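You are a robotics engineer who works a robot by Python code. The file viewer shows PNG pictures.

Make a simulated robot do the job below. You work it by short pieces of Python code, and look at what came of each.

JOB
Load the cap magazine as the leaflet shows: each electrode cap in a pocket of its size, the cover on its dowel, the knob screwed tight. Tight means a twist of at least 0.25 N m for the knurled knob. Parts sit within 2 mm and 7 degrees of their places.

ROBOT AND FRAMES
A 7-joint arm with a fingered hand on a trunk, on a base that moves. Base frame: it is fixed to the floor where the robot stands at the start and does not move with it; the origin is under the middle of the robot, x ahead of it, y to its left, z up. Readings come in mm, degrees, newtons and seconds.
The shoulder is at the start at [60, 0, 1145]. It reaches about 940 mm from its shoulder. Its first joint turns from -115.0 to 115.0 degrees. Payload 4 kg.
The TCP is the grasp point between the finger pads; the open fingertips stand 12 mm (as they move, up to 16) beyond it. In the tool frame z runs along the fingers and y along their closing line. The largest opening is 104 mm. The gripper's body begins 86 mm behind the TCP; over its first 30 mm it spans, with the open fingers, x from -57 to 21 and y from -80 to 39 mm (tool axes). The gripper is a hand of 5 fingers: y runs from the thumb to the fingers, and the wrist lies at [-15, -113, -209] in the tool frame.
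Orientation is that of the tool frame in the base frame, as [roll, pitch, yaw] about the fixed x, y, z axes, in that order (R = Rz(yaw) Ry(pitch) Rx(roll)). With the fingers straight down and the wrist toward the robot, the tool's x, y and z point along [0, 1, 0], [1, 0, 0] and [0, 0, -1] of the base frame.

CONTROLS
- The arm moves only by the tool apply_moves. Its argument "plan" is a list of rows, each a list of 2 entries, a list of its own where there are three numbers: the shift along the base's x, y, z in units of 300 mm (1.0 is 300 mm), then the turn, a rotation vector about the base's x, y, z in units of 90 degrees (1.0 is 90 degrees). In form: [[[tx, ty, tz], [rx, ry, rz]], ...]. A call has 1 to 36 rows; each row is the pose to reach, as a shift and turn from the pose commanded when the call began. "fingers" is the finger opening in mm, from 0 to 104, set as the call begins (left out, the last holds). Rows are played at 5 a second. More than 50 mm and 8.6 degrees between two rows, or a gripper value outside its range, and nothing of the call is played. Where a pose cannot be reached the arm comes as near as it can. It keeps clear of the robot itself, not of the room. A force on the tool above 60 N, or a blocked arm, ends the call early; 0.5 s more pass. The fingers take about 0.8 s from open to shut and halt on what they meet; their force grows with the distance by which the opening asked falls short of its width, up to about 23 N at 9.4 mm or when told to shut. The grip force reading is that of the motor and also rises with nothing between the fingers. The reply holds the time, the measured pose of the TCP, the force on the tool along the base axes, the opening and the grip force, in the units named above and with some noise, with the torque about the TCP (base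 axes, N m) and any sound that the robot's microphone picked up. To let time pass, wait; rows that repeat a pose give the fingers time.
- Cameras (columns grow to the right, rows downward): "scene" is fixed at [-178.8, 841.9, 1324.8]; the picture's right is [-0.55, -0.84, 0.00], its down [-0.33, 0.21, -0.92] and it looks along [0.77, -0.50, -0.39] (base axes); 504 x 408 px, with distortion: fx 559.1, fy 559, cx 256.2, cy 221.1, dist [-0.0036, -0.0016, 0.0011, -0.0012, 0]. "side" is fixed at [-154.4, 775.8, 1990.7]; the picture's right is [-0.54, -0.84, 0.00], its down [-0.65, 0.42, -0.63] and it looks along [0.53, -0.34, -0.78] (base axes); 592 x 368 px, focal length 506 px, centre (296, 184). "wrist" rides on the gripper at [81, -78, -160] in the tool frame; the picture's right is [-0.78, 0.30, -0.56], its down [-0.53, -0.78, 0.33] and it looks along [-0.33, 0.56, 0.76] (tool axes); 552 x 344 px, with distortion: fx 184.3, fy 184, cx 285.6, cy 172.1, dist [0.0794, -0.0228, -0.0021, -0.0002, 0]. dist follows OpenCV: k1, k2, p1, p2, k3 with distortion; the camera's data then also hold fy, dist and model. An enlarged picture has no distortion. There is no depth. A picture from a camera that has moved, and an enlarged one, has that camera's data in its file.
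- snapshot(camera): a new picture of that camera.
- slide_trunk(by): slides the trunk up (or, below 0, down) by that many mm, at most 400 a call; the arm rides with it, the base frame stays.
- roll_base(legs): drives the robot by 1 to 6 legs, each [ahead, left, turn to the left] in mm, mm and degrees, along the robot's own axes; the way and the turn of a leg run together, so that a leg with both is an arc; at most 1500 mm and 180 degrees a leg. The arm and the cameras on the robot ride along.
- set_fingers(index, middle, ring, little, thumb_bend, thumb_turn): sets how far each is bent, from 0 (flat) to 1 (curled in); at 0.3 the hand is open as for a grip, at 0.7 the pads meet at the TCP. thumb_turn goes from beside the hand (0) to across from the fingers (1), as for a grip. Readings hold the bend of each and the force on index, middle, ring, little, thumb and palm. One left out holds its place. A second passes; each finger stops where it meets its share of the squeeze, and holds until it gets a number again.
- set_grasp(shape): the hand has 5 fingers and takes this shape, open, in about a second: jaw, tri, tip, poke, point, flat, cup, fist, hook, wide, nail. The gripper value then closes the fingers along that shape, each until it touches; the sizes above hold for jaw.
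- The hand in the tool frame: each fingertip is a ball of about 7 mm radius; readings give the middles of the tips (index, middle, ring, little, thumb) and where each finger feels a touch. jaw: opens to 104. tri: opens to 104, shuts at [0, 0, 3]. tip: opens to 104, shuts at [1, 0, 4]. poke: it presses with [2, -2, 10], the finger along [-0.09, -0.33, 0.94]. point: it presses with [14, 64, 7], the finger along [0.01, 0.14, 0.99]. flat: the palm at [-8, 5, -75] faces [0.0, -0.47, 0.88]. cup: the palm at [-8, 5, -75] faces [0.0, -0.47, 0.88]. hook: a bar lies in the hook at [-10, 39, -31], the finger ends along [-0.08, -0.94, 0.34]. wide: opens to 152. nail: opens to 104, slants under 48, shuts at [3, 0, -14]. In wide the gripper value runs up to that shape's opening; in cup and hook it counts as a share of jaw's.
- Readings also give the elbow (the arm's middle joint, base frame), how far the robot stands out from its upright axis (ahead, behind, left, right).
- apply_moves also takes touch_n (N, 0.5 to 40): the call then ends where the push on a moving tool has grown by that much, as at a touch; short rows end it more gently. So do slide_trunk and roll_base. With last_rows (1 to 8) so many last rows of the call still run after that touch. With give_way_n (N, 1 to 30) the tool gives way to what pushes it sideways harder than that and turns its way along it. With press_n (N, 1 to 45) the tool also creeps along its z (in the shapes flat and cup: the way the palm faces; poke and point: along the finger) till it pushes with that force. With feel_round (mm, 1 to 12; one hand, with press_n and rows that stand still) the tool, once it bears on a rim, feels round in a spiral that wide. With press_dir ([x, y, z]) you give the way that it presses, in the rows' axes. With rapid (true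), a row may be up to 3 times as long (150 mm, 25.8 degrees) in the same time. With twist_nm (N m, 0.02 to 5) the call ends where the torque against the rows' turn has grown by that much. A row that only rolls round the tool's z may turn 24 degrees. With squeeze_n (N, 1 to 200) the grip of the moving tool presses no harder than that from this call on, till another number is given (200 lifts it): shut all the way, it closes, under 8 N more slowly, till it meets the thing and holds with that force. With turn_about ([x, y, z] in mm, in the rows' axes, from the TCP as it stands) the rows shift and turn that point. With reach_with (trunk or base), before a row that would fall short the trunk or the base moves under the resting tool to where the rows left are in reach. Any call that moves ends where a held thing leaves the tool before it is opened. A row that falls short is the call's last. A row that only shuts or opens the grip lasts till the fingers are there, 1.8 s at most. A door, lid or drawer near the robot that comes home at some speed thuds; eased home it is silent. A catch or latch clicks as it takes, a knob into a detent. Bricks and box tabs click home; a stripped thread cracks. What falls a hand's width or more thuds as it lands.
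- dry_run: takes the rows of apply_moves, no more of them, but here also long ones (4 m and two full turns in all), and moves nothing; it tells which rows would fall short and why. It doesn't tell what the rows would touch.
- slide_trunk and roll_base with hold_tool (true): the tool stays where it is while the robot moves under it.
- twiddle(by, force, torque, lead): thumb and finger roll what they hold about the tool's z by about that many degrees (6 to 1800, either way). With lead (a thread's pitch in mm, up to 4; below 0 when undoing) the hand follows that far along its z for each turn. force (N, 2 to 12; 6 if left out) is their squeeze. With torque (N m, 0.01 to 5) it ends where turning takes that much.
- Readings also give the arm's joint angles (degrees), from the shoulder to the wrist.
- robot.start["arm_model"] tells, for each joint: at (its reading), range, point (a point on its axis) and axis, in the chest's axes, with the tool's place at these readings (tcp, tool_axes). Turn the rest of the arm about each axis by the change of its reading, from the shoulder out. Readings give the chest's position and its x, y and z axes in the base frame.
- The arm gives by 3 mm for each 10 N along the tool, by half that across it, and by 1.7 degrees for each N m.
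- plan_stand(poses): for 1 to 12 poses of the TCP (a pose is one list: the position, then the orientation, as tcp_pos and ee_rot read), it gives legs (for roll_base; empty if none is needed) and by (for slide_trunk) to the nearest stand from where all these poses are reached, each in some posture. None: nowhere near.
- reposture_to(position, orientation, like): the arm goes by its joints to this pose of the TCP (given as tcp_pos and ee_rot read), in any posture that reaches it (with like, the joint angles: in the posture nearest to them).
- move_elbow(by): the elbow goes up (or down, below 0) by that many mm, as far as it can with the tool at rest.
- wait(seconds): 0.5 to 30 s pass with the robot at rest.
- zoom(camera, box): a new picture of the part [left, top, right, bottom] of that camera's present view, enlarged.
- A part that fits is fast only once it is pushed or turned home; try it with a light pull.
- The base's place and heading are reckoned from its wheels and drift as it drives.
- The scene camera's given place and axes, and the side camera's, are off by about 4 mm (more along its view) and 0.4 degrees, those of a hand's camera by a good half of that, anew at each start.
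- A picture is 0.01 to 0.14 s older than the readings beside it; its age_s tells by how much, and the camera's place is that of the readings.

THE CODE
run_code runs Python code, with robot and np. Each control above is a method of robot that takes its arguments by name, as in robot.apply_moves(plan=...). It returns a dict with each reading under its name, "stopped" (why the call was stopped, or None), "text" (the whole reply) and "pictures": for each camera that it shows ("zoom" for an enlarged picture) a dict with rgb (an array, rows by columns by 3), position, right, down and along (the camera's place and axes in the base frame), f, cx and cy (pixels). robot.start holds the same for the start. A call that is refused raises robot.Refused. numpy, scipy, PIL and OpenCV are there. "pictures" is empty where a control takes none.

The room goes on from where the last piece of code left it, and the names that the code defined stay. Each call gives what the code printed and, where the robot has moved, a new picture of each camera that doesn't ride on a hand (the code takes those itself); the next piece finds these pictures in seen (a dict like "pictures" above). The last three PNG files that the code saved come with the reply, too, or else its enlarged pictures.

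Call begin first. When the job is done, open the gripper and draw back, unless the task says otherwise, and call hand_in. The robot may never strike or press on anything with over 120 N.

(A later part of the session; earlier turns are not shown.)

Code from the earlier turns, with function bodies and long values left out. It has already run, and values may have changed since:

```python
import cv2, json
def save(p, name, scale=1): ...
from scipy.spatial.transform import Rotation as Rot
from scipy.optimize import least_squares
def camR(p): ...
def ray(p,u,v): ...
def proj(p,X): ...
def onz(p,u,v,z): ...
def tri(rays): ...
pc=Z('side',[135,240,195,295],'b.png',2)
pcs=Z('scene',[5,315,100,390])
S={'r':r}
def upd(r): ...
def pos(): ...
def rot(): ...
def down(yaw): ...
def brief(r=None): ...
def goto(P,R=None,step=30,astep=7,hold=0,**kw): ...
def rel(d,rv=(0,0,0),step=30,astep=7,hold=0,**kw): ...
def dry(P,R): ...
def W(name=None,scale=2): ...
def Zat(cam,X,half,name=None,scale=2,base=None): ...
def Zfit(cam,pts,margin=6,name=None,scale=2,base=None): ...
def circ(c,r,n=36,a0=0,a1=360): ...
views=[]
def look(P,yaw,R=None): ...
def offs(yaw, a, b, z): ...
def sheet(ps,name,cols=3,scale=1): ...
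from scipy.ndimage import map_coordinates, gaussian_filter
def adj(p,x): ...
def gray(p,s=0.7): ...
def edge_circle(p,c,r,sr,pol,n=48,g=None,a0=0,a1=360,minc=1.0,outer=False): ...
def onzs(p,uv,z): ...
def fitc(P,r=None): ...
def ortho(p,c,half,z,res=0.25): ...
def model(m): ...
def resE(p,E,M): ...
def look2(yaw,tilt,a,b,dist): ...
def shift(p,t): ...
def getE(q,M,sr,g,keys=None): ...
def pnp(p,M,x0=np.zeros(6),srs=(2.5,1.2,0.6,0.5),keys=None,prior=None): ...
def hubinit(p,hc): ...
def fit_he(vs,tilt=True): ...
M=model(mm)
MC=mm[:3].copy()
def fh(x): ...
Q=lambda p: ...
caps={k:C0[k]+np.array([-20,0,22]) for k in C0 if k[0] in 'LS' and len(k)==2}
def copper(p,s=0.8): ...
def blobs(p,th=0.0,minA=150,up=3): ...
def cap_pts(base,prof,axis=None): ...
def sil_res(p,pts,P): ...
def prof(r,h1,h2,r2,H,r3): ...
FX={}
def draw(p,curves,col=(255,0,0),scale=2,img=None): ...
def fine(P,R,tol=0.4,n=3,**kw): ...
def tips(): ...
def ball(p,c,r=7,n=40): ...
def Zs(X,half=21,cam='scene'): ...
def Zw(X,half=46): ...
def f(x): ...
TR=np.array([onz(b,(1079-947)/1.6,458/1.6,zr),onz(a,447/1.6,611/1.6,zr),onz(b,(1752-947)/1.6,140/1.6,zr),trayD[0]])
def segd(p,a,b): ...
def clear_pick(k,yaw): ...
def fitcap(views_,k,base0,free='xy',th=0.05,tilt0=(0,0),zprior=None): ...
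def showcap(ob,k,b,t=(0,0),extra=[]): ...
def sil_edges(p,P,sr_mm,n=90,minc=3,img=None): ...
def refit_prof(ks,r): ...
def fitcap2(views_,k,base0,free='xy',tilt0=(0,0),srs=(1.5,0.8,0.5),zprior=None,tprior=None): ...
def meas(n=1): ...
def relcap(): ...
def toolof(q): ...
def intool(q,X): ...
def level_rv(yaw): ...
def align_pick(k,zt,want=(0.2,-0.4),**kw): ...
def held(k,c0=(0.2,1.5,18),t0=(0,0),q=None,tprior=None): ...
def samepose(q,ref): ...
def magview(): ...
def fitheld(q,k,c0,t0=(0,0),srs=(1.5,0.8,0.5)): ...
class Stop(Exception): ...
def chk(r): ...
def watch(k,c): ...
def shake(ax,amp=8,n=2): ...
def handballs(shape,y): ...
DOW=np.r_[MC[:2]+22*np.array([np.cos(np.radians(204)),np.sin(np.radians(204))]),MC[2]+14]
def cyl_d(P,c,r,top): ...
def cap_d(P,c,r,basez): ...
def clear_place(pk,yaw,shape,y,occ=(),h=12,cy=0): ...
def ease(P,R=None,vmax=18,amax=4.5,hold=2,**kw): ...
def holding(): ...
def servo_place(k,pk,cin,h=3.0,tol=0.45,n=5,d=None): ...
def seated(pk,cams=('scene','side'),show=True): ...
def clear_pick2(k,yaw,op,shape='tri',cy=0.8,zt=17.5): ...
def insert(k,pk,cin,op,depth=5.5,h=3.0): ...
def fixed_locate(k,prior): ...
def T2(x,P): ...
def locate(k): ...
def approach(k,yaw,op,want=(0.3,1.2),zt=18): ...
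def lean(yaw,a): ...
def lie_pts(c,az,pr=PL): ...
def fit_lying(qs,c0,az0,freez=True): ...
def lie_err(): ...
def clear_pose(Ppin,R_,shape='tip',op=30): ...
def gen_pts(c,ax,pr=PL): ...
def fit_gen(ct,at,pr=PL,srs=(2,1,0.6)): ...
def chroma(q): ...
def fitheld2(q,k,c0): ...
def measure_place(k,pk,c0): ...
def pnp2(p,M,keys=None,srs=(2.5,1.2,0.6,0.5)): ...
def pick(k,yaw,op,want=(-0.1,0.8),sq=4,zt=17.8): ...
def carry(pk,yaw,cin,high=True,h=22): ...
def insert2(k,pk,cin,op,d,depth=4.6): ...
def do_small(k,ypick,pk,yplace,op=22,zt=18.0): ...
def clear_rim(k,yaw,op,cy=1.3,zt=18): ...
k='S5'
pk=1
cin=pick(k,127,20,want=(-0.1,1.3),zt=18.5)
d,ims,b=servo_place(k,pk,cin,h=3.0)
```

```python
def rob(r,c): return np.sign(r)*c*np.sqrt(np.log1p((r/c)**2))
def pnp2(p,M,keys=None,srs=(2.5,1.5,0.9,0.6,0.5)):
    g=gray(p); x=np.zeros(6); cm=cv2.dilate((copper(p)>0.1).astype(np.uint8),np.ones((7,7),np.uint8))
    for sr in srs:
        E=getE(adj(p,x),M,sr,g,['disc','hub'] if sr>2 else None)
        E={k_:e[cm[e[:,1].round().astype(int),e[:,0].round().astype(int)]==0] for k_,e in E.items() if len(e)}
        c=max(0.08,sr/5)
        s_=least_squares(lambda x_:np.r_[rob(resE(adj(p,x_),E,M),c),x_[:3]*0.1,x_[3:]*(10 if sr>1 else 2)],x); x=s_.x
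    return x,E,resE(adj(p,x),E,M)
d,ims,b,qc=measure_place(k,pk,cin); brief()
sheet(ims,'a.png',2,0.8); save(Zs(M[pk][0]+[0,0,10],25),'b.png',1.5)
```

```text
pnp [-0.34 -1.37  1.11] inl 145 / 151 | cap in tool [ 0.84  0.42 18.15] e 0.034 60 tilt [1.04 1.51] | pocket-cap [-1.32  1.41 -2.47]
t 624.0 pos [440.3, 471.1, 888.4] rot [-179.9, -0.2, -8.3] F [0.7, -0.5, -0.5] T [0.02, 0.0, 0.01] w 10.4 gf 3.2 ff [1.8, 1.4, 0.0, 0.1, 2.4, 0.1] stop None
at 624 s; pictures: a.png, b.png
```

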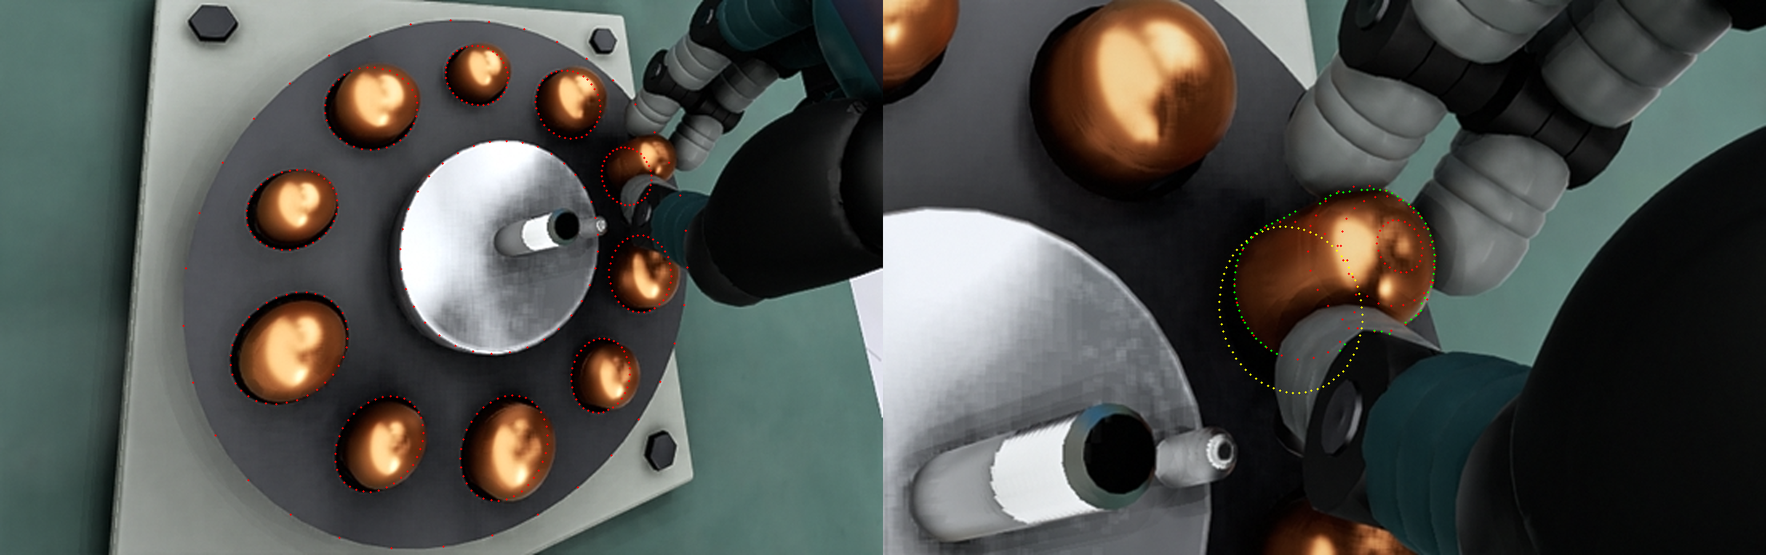

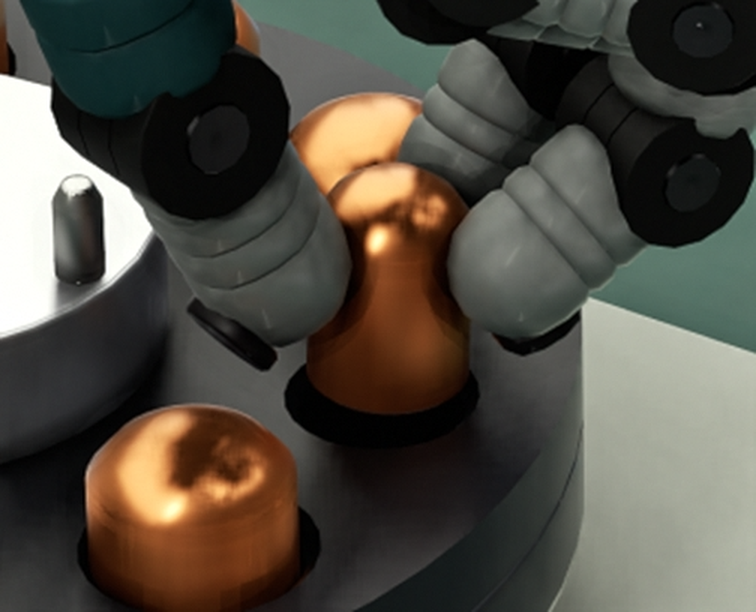

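```python
d,ims,b=servo_place(k,pk,cin,h=3.0,d=d)
if np.linalg.norm(d[:2])>0.7: sheet(ims,'a.png',2,0.8); raise Stop('not aligned')
insert2(k,pk,cin,14,d,depth=5.0)
```

```text
pnp [-0.61 -1.7   0.27] inl 140 / 149 | cap in tool [ 0.87  0.35 18.15] e 0.043 59 tilt [1.11 1.56] | pocket-cap [-0.06 -0.23 -2.68]
t 627.3 pos [439.9, 471.8, 880.6] rot [-179.9, -0.2, -8.3] F [-0.5, -0.1, -0.7] T [0.04, 0.01, 0.0] w 9.2 gf 3.2 ff [1.8, 1.2, 0.0, 0.0, 2.0, 0.0] stop None
depth 5.727951139862512
t 628.8 pos [439.9, 471.8, 880.8] rot [-179.9, -0.2, -8.3] F [0.3, -0.3, 0.6] T [0.01, -0.02, 0.0] w 12.2 gf 0.0 ff [0.1, 0.1, 0.0, 0.0, 0.1, 0.1] stop None
[[10.0, 13.1, 3.9], [-9.8, 12.0, 3.9], [-24.5, -6.9, -60.9], [-36.0, -7.1, -67.9], [0.4, -15.0, 3.7]]
pocket 1 base depth (n,z) wrist, scene [(np.int64(30), np.float64(-8.51965424775662)), (np.int64(39), np.float64(-9.179176370587374))]
at 631 s; pictures: scene, side, a.png
```

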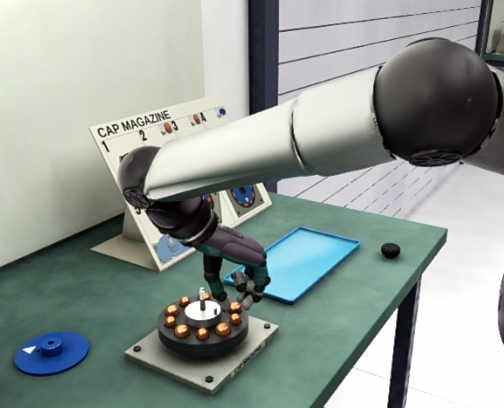

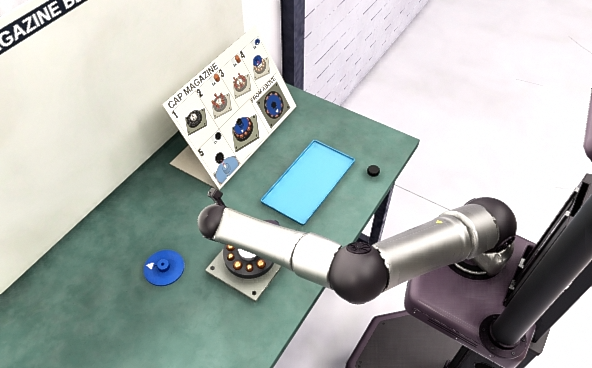

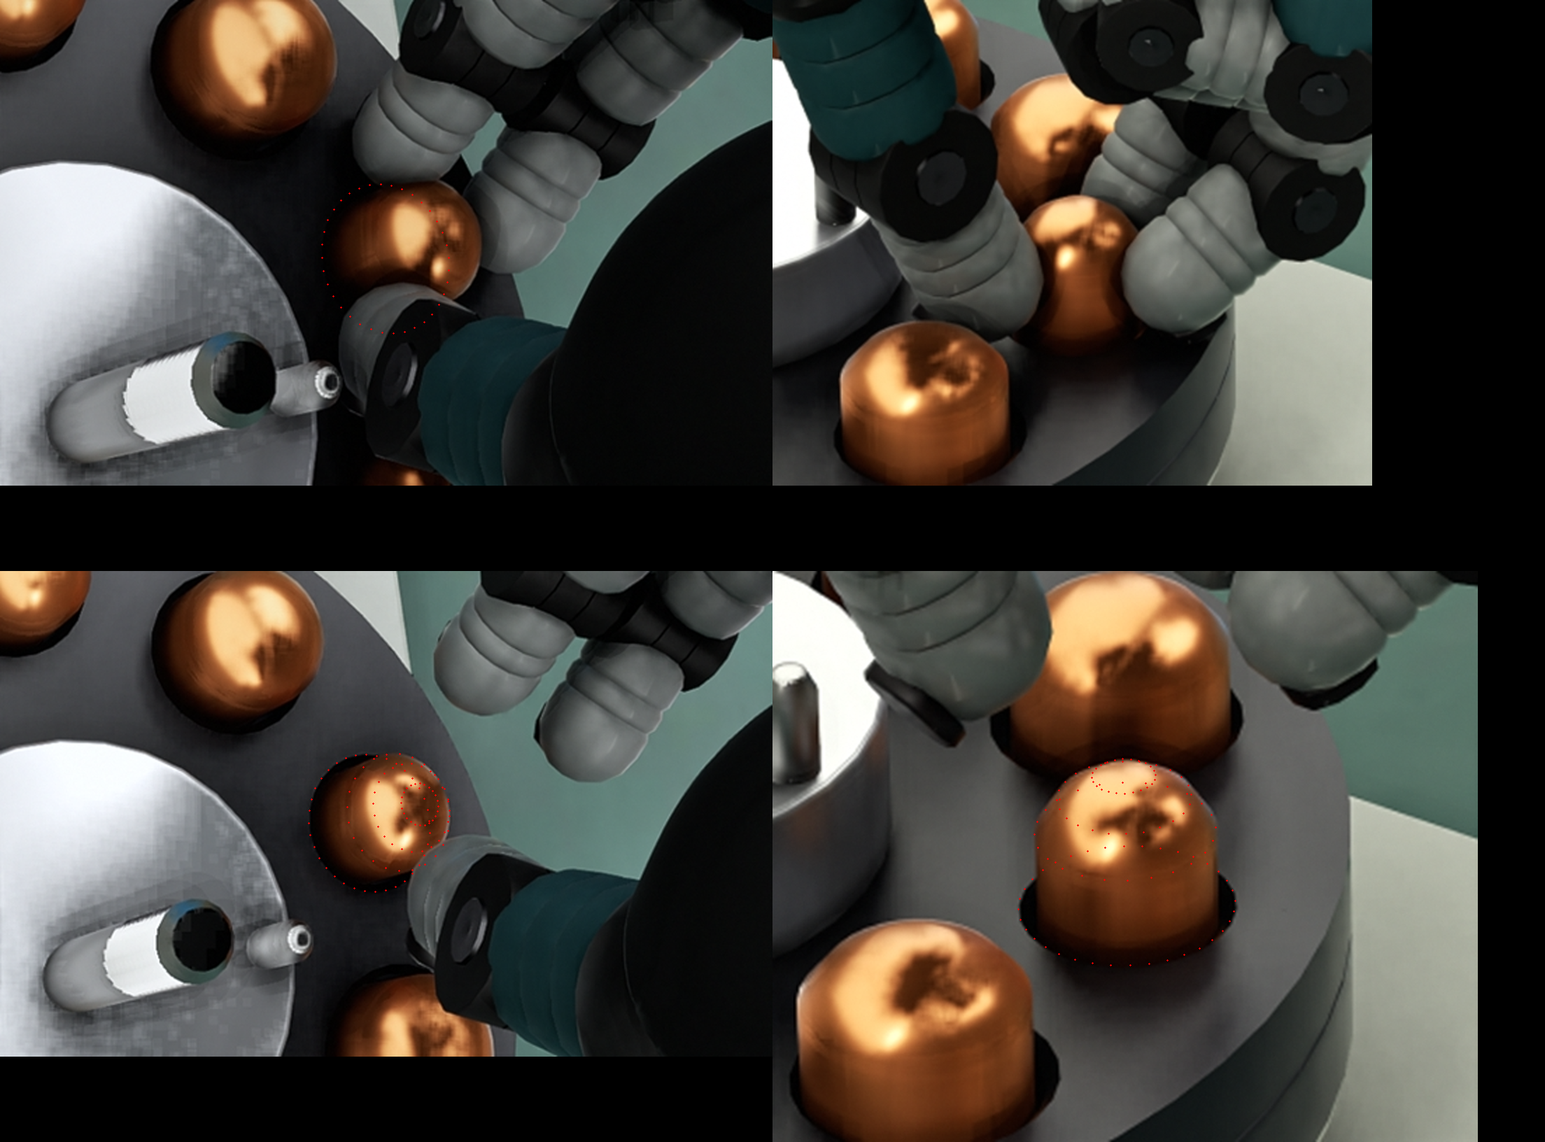

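```python
chk(rel([0,0,965-pos()[2]],step=10))
ease([490,520,975],down(60),vmax=30,amax=6,hold=0); ease([520,560,975],down(115),vmax=30,amax=6,hold=0,fingers=44); print(S['r']['joint angles'])
a=adj(pcs,FX['scene']); b_=adj(pc,FX['side']); CV={}
for n_,(p1,p2) in {'covhole':((486,301),(561,322)),'dow':((347,385),(463,351)),'tip':((185,372),(342,337))}.items():
    CV[n_],e=tri([ray(a,p1[0]/2,p1[1]/2),ray(b_,p2[0]/2,p2[1]/2)]); print(n_,CV[n_],e)
CC=CV['covhole'].copy()
cv_=[]
for y_,a_,b__,z_ in ((115,70,-10,900),(150,40,30,900),(115,20,20,900)):
    P=CC-down(y_).apply([a_,b__,0]); P[2]=z_
    ease(np.r_[P[:2],950],down(y_),vmax=30,amax=6,hold=0); ease(P,down(y_)); upd(robot.wait(seconds=0.5)); print(S['r']['joint angles'])
    cv_.append(Q(Zfit('wrist',circ(np.r_[CC[:2],824],56),base=Q(W()))))
sheet(cv_+[Zs(CC,45)],'a.png',2,1.5)
```

```text
[-48.7, 40.2, -30.2, 93.6, 6.6, 16.4, 23.2]
covhole [585.18 706.92 839.66] [np.float64(0.10577220618838991), np.float64(0.10577220618825964)]
dow [599.71 724.83 824.  ] [np.float64(0.202152020222182), np.float64(0.20215202022200632)]
tip [615.69 743.42 824.19] [np.float64(0.3166512145346704), np.float64(0.3166512145348357)]
[-36.3, 64.9, -24.0, 58.5, 9.2, 25.3, 23.7]
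[-15.1, 62.8, 10.7, 58.6, 6.3, 23.6, -24.6]
[-43.4, 64.3, -27.1, 60.5, 8.0, 26.3, 29.9]
at 652 s; pictures: scene, side, a.png
```

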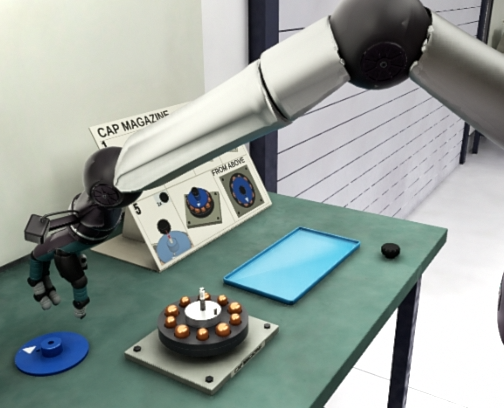

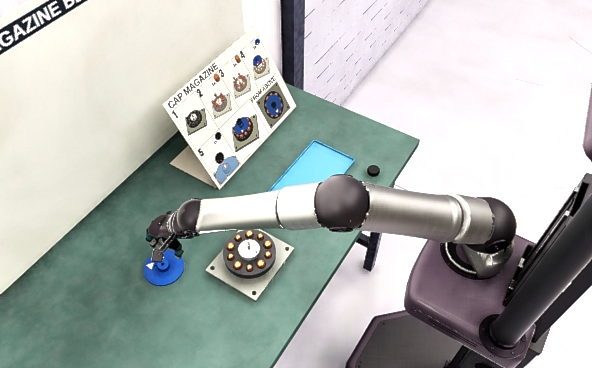

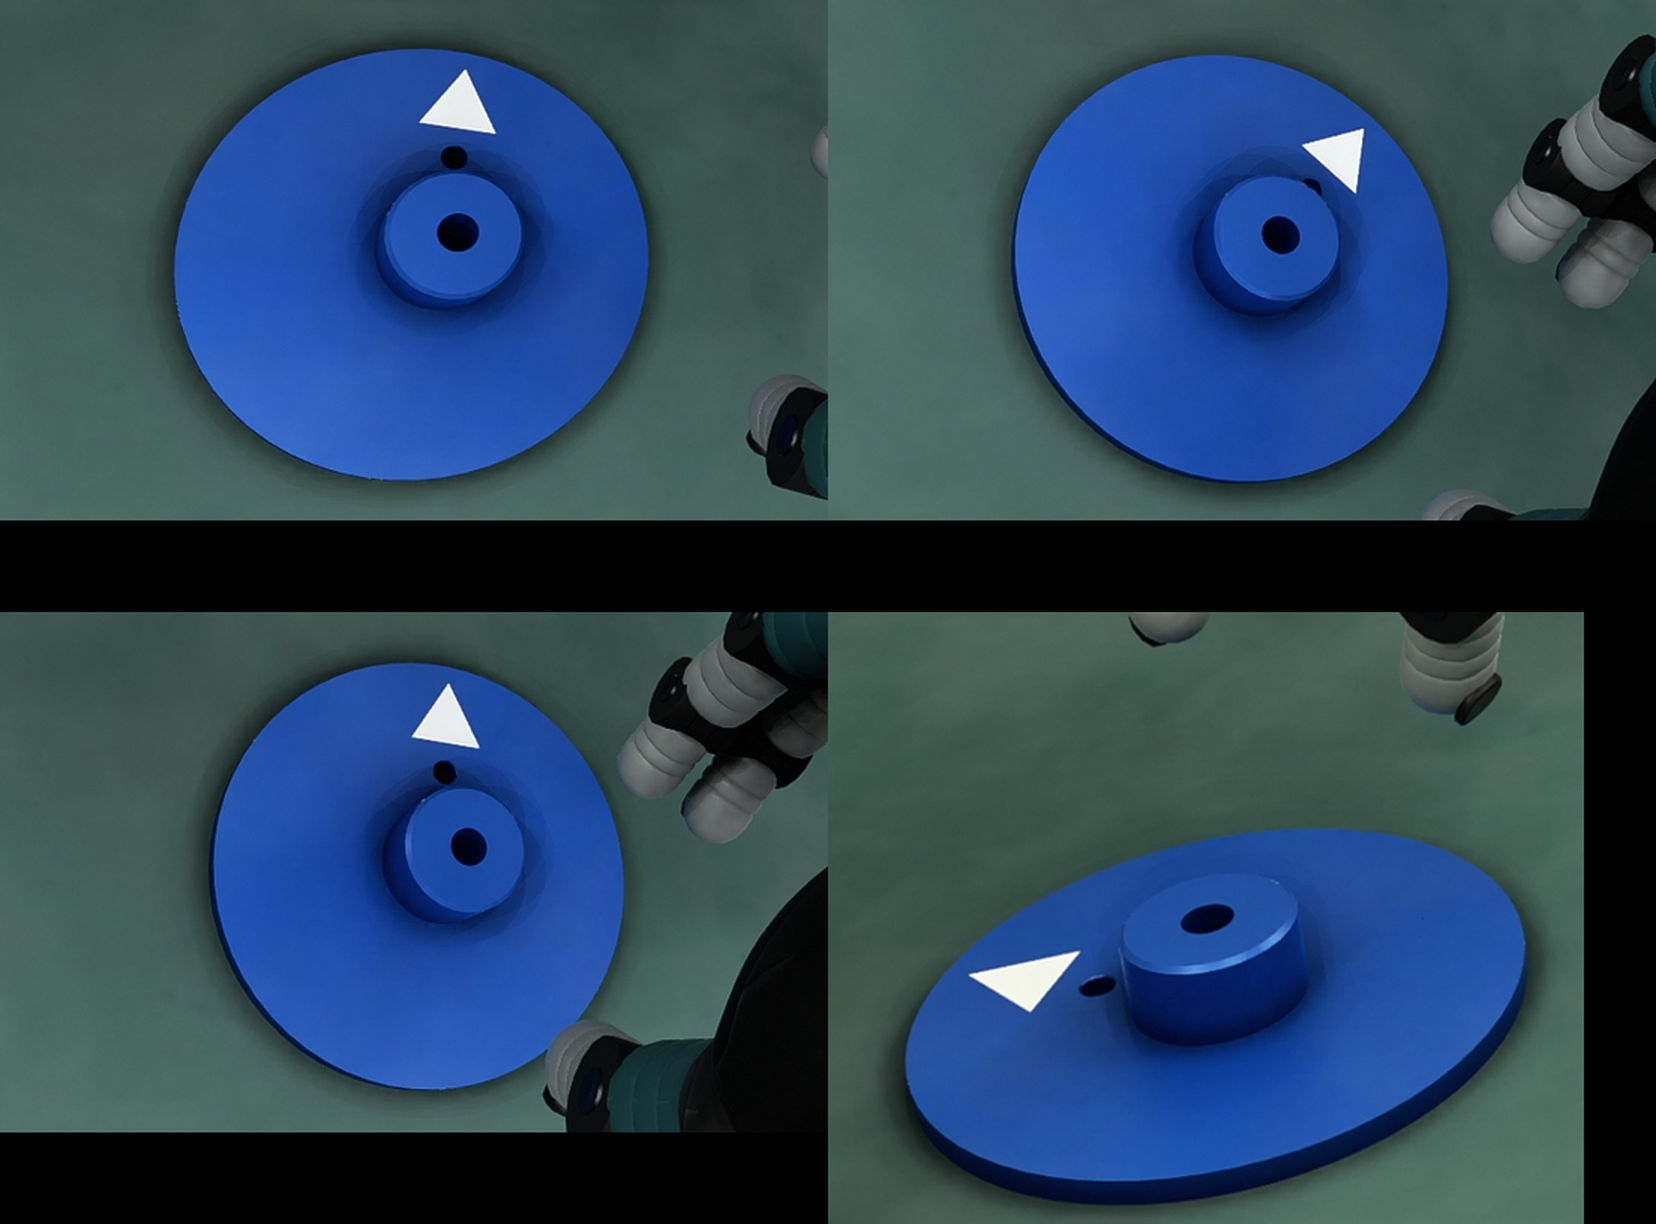

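```python
def blue(p): 
    a=gaussian_filter(np.asarray(p['rgb'],float),(0.7,0.7,0)); return a[...,2]
def cfit(q,c,r,pol,g,srs=(2,1,0.6),**kw):
    x=np.r_[c[:2],r]
    for sr in srs:
        e=edge_circle(q,[x[0],x[1],c[2]],x[2],sr,pol,g=g,n=72,**kw); x,err=fitc(onzs(q,e,c[2]))
    return x,err
for q in cv_:
    g=blue(q)
    x1,e1=cfit(q,[CC[0],CC[1],824],52,-1,g,(5,2,1)); x2,e2=cfit(q,[x1[0],x1[1],840],4.5,1,g)
    m=(np.asarray(q['rgb']).min(2)>170).astype(np.uint8); cn=max(cv2.findContours(cv2.resize(m,None,fx=1,fy=1),cv2.RETR_EXTERNAL,cv2.CHAIN_APPROX_NONE)[0],key=cv2.contourArea)
    P=onzs(q,cn[:,0].astype(float),824); _,T_=cv2.minEnclosingTriangle((P[:,:2]-x1[:2]).astype(np.float32)[:,None]); T_=T_[:,0]; cen=T_.mean(0); ang=np.degrees(np.arctan2(cen[1],cen[0]))
    uu=cen/np.linalg.norm(cen); x3,e3=cfit(q,np.r_[x1[:2]+22*uu,824],3,1,g,(1.5,0.8))
    x4,e4=cfit(q,[x1[0],x1[1],839],15,0,g,(1.5,0.6))
    print('plate',x1,round(e1,3),'hole',x2,round(e2,3),'boss',x4,'dowelhole',x3[:2]-x1[:2],np.linalg.norm(x3[:2]-x1[:2]).round(2),np.degrees(np.arctan2(*(x3[:2]-x1[:2])[::-1])).round(2),x3[2].round(2),'tri',round(ang,2),(T_@np.array([[uu[0],-uu[1]],[uu[1],uu[0]]])).ravel())
# dowel and stud from scene + earlier wrist views
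a=Zs(MC+[0,0,30],25); b_=views[11]['q']; c_=views[13]['q']
def pin(c,r,h): return [circ(c,r),circ(c+[0,0,h-1.5],r),circ(c+[0,0,h],r*0.6)]
sheet([draw(q,pin(DOW,2.5,10)+pin(MC+[0,0,14],4,39)) for q in (a,b_,c_,views[10]['q'])],'a.png',2,0.85)
```

```text
plate [584.23 705.41  52.7 ] 0.019 hole [584.29 705.48   4.48] 0.01 boss [583.86 705.44  14.87] dowelhole [15.11 17.68] 23.26 49.48 3.11 tri 49.23 [31.43  9.23 48.14 -0.   31.38 -9.23]
plate [582.99 704.67  52.52] 0.027 hole [583.08 704.79   4.46] 0.01 boss [582.79 704.7   14.91] dowelhole [14.88 17.72] 23.14 49.99 3.15 tri 49.33 [31.39  9.23 47.95  0.04 31.34 -9.27]
plate [585.78 704.94  52.73] 0.019 hole [585.89 704.94   4.47] 0.009 boss [585.57 704.94  14.98] dowelhole [15.17 17.7 ] 23.31 49.42 3.07 tri 49.0 [31.43 -9.26 31.44  9.21 48.1   0.05]
at 652 s; pictures: a.png
```

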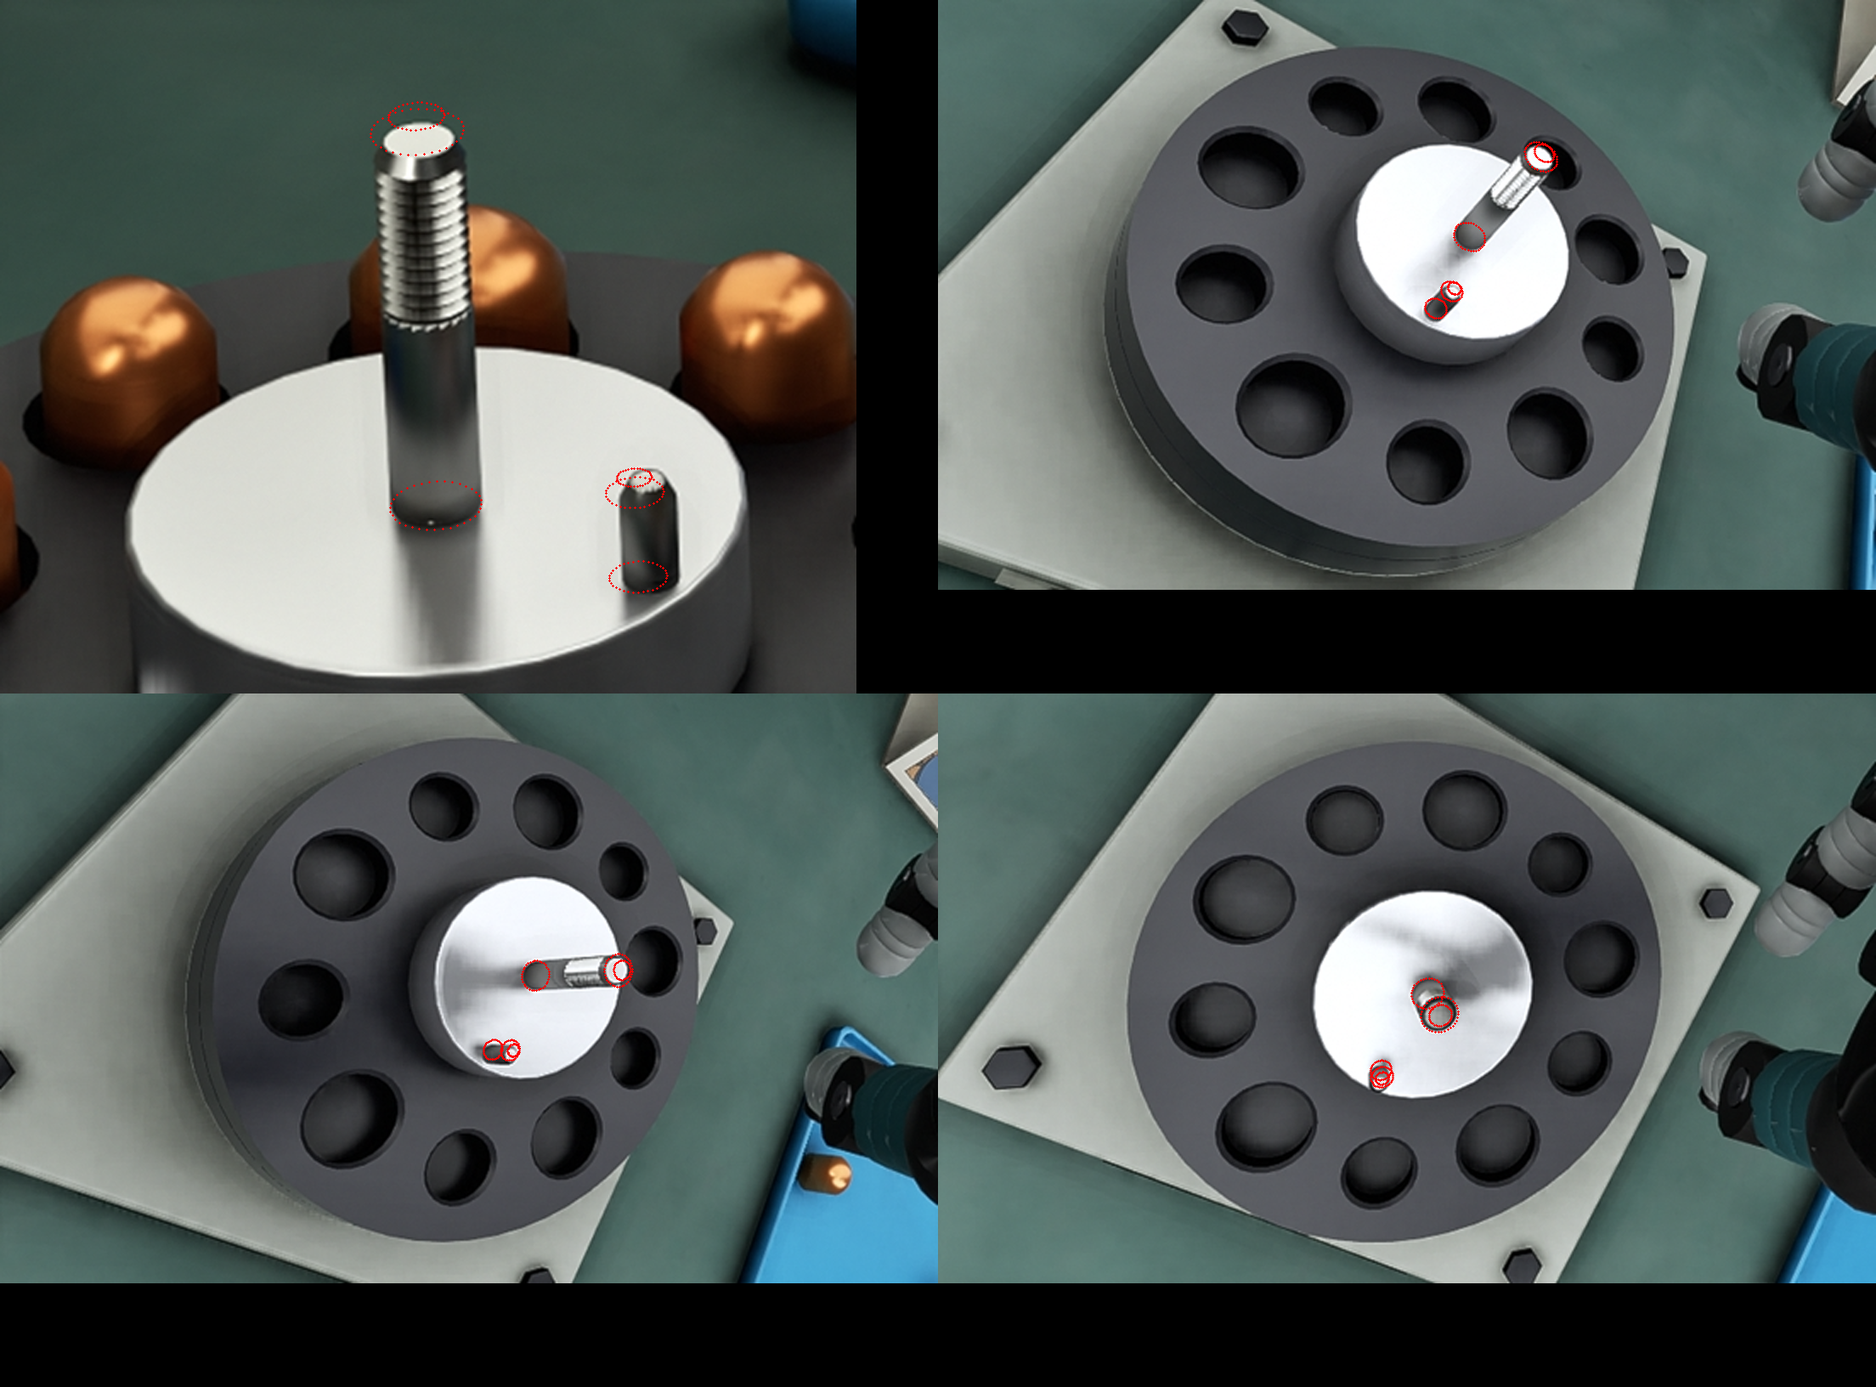

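```python
HZ=MC[2]+14.05
X=onz(a,651/1.7-0.2,577/1.7-0.2,HZ); v_=X-MC; print(X,np.linalg.norm(v_[:2]),np.degrees(np.arctan2(v_[1],v_[0]))%360)
rays=[]; rs=[]
for v in views:
    q=v['q']; g=gray(q)
    for arr,c0,rr in ((rays,np.r_[MC[:2]+23.2*np.array([np.cos(np.radians(204.3)),np.sin(np.radians(204.3))]),HZ+10.5],1.3),(rs,np.r_[MC[:2],HZ+36.7],3.0)):
        try:
            x=np.r_[c0[:2],rr]
            for sr in (0.8,0.5):
                e=edge_circle(q,np.r_[x[:2],c0[2]],x[2],sr,-1,n=24,g=g,minc=8); x,err=fitc(onzs(q,e,c0[2]))
            if len(e)>=18 and err<0.08:
                d_=np.r_[x[:2],c0[2]]-q['position']; arr.append((q['position'],d_/np.linalg.norm(d_)))
        except Exception as ex: pass
X,e=tri(rays); v_=X-MC; print('dowel top',X,np.round(e,2),np.linalg.norm(v_[:2]),np.degrees(np.arctan2(v_[1],v_[0]))%360)
X2,e=tri(rs); print('stud top',X2,np.round(e,2))
CC=np.array([584.4,705.1,824.])
for y_ in (90,100,110,170,180,190): print(y_,dry(CC+[0,0,14],down(y_)).split('\n')[0][:150])
```

```text
[457.02 495.38 881.1 ] 23.033723917407308 205.20485480919544
dowel top [456.62 495.75 890.81] [0.02 0.04 0.01 0.1  0.1  0.05 0.04 0.06 0.07 0.01 0.1  0.07 0.08 0.03 0.09 0.05] 23.24566277712127 203.97563050716633
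stud top [477.8  505.27 917.67] [0.03 0.12 0.03 0.1  0.13 0.02 0.05 0.11 0.12 0.01 0.14 0.17 0.16 0.07 0.17 0.12]
90 every row is in reach
100 every row is in reach
110 every row is in reach
170 every row is in reach
180 every row is in reach
190 every row is in reach
at 652 s; pictures: scene, side
```

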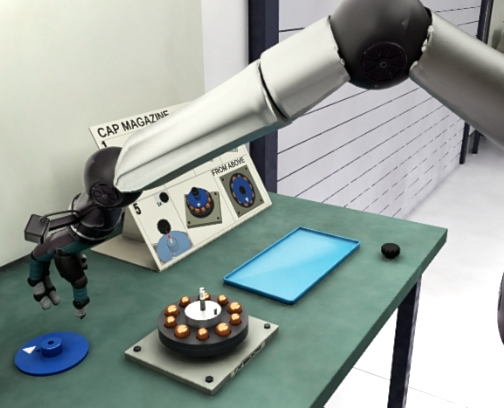

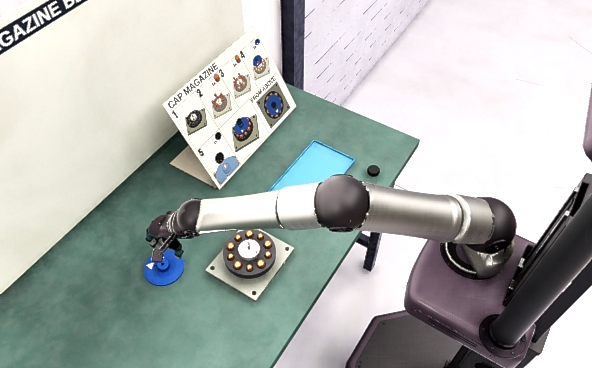

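```python
def cover_curves():
    F=[]
    def cc(c,r,z,n,pol,ch):
        a=np.linspace(0,2*np.pi,n,endpoint=False); N=np.c_[np.cos(a),np.sin(a),np.zeros(n)]; F.append((np.r_[c,z]+r*N,N,pol,ch))
    cc([0,0],52.65,0,120,-1,'b'); cc([0,0],4.47,16,30,1,'b'); cc([23.25,0],3.1,0,20,1,'b')
    T=np.array([[31.2,-9.5,0],[48.4,0,0],[31.2,9.5,0]])
    for i in range(3):
        p0,p1=T[i],T[(i+1)%3]; t=(p1-p0)/np.linalg.norm(p1-p0); n=np.array([t[1],-t[0],0]); P=np.linspace(p0,p1,16)[2:-2]; F.append((P,np.tile(n,(len(P),1)),-1,'r'))
    return F
CF=cover_curves()
def covR(x): return Rot.from_rotvec([x[3],x[4],0],degrees=True)*Rot.from_euler('z',x[5],degrees=True)
def fit_cover(q,x0,srs=(3,1.5,0.8,0.5),tiltw=0.3,zw=0.05):
    A=gaussian_filter(np.asarray(q['rgb'],float),(0.7,0.7,0)); ch={'b':A[...,2]-A[...,0]*0.8,'r':A[...,0]}; x=np.array(x0,float); H,Wd=A.shape[:2]
    for sr in srs:
        R_=covR(x); O=[]; ts=np.linspace(-sr,sr,31)
        for P,N,pol,c_ in CF:
            s2=min(sr,1.5) if len(P) in(20,30) else sr; ts=np.linspace(-s2,s2,31)
            for p_,n_ in zip(P,N):
                uv=proj(q,R_.apply(p_+ts[:,None]*n_)+x[:3])
                if uv.min()<2 or uv[:,0].max()>Wd-3 or uv[:,1].max()>H-3: continue
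                v=map_coordinates(ch[c_],[uv[:,1],uv[:,0]],order=3,prefilter=False); ds=np.linalg.norm(uv[-1]-uv[0])/30; d=np.gradient(v)/ds*pol; j=int(np.argmax(d))
                if j in(0,30) or d[j]<7: continue
                den=d[j-1]-2*d[j]+d[j+1]; t=j+(0.5*(d[j-1]-d[j+1])/den if den else 0)
                O.append(np.r_[p_,n_,np.interp(t,np.arange(31),uv[:,0]),np.interp(t,np.arange(31),uv[:,1])])
        O=np.array(O); D=np.c_[(O[:,6]-q['cx'])/q['f'],(O[:,7]-q['cy'])/q['f'],np.ones(len(O))]@camR(q)
        def res(y):
            Ri=covR(y).inv(); o=Ri.apply(q['position']-y[:3]); d=Ri.apply(D); X=o+d*((O[:,2]-o[2])/d[:,2])[:,None]
            return ((X-O[:,:3])*O[:,3:6]).sum(1)
        c=max(0.08,sr/5)
        x=least_squares(lambda y:np.r_[rob(res(y),c),(y[2]-x0[2])*zw,(y[3:5]-np.array(x0[3:5]))*tiltw*(3 if sr>2 else 0.3)],x).x
    r_=res(x); return x,(abs(r_)<0.15).sum(),len(r_),O
def show_cover(q,x,extra=[]):
    im=draw(q,[covR(x).apply(P)+x[:3] for P,_,_,_ in CF]); return draw(q,extra,(255,255,0),img=im)
def see_cover(x0,**kw):
    b=Q(W()); q=Q(Zfit('wrist',circ(np.array(x0[:3]),56),base=b,margin=2)); x,n,N,O=fit_cover(q,x0,**kw); P,R_=toolof(q)
    c=intool(q,x[:3]); ph=R_.inv().apply(covR(x).apply([1,0,0])); ax=R_.inv().apply(covR(x).apply([0,0,-1]))
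    print('cover',x,n,'/',N,'in tool',c,'phi',np.degrees(np.arctan2(ph[1],ph[0])).round(2),'tilt in tool',np.degrees(ax[:2]))
    if n<70: sheet([show_cover(q,x)],'a.png',1); raise Stop('bad cover fit')
    return x,q,c
def cover_approach(xc,yaw,want=(0,0.8,14.6)):
    ease(np.r_[xc[:2],885],down(yaw),vmax=25,amax=6,fingers=39); upd(robot.wait(seconds=0.5))
    for zt in (32,want[2]+0.8,want[2],want[2]):
        x,q,c=see_cover(xc); d=rot().apply(c-np.array([want[0],want[1],zt])); assert np.linalg.norm(d[:2])<7; print('move',d)
        if zt==want[2] and np.linalg.norm(d[:2])<0.8 and abs(d[2])<0.7: break
        if zt==32: chk(rel([d[0],d[1],0],level_rv(yaw),hold=1)); chk(rel([0,0,d[2]],step=6,hold=2,touch_n=4))
        else: rel(d*[0.8,0.8,1],step=3,hold=2,touch_n=3)
    x,q,c=see_cover(xc); return x,q,c
xc=np.r_[CC,0,0,49.3]
x,q,c=cover_approach(xc,100); brief()
sheet([show_cover(q,x),cv2.resize(Zs(CC+[0,0,15],40)['rgb'],None,fx=1.7,fy=1.7)],'a.png',2,0.8)
```

```text
cover [583.3  704.72 824.19   0.05   0.18  49.28] 175 / 194 in tool [-0.64  0.   61.27] phi 50.44 tilt in tool [ 0.15 -0.27]
move [ -0.62  -0.81 -29.27]
cover [583.28 703.9  823.29  -0.02   0.22  49.23] 152 / 171 in tool [ 0.75  0.97 31.6 ] phi 50.47 tilt in tool [ 0.14 -0.29]
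move [  0.07   0.75 -16.2 ]
cover [583.76 705.03 824.33   0.02   0.12  49.22] 147 / 163 in tool [-0.42  1.   15.49] phi 50.47 tilt in tool [ 0.13 -0.32]
move [ 0.27 -0.38 -0.89]
cover [583.8  705.09 824.3    0.01   0.12  49.2 ] 148 / 163 in tool [-0.32  1.09 15.34] phi 50.48 tilt in tool [ 0.13 -0.31]
move [ 0.34 -0.27 -0.74]
cover [584.26 704.85 825.13  -0.06   0.08  49.2 ] 147 / 164 in tool [ 0.42  0.12 13.5 ] phi 50.46 tilt in tool [ 0.12 -0.29]
t 660.1 pos [584.6, 703.5, 838.4] rot [179.9, 0.1, 99.8] F [0.2, 0.3, -0.8] T [0.01, 0.0, -0.01] w 40.2 gf 0.0 ff [0.0, 0.0, 0.0, 0.0, 0.0, 0.0] stop None
at 660 s; pictures: scene, side, a.png
```

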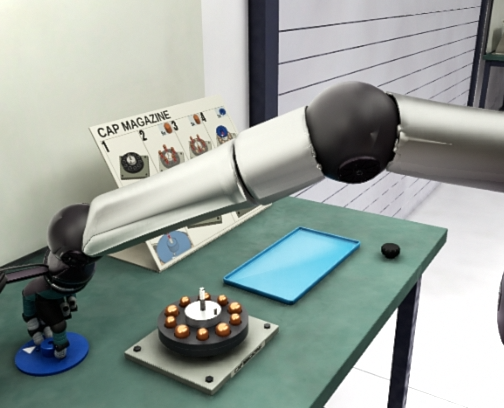

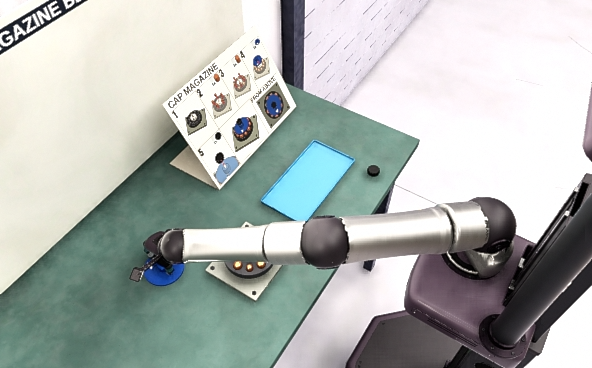

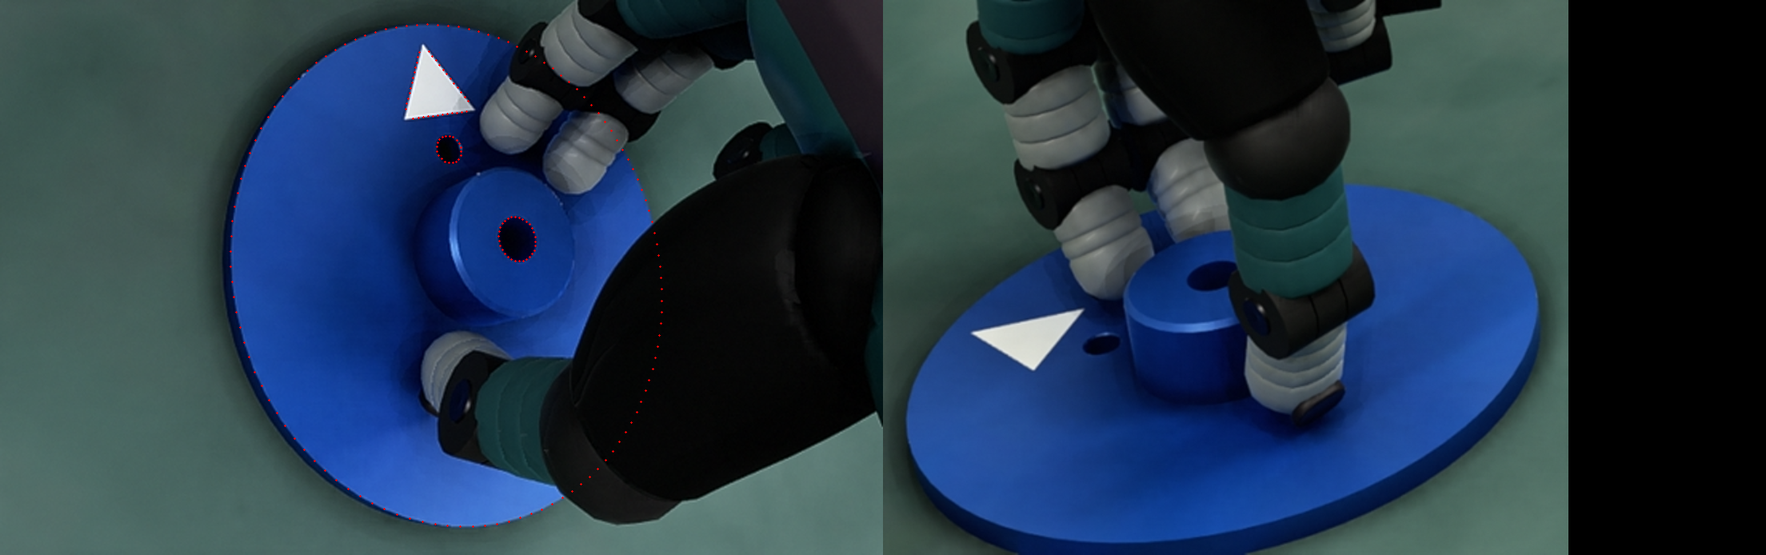

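```python
def cover_pred(c,phi):
    P=pos()+rot().apply(c); v=rot().apply([np.cos(np.radians(phi)),np.sin(np.radians(phi)),0]); return np.r_[P,0,0,np.degrees(np.arctan2(v[1],v[0]))]
def phi_of(q,x):
    ph=toolof(q)[1].inv().apply(covR(x).apply([1,0,0])); return np.degrees(np.arctan2(ph[1],ph[0]))
r=upd(robot.wait(seconds=1.5)); f0=r['mean force']
r=chk(rel([0,0,0.5],hold=7,fingers=0,squeeze_n=8)); print(r['finger forces'],r['fingertips'])
x,q,c=see_cover(cover_pred(c,50.5)); phi=phi_of(q,x)
chk(rel([0,0,5],step=2,hold=2)); r=upd(robot.wait(seconds=1.5)); print('weight',np.array(r['mean force'])-f0,r['finger forces'])
x,q,c=see_cover(cover_pred(c,phi),tiltw=0.1); phi=phi_of(q,x)
sheet([show_cover(q,x),cv2.resize(Zs(CC+[0,0,15],40)['rgb'],None,fx=1.7,fy=1.7)],'a.png',2,0.8)
```

```text
[3.3, 2.9, 0.0, 0.1, 6.2, 0.1] [[9.6, 18.2, 3.4], [-9.3, 16.9, 2.8], [-25.7, -3.5, -65.7], [-37.0, -6.0, -71.0], [0.1, -20.1, 2.8]]
cover [583.25 703.92 824.56   0.02   0.11  50.19] 145 / 161 in tool [ 0.89  0.18 14.09] phi 49.46 tilt in tool [ 0.15 -0.29]
weight [ 0.06  0.05 -1.26] [3.5, 3.4, 0.0, 0.0, 6.4, 0.1]
cover [581.86 704.07 829.36  -2.11   0.27  49.99] 145 / 161 in tool [ 0.58  0.33 14.17] phi 49.64 tilt in tool [-1.93 -0.72]
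at 667 s; pictures: scene, side, a.png
```

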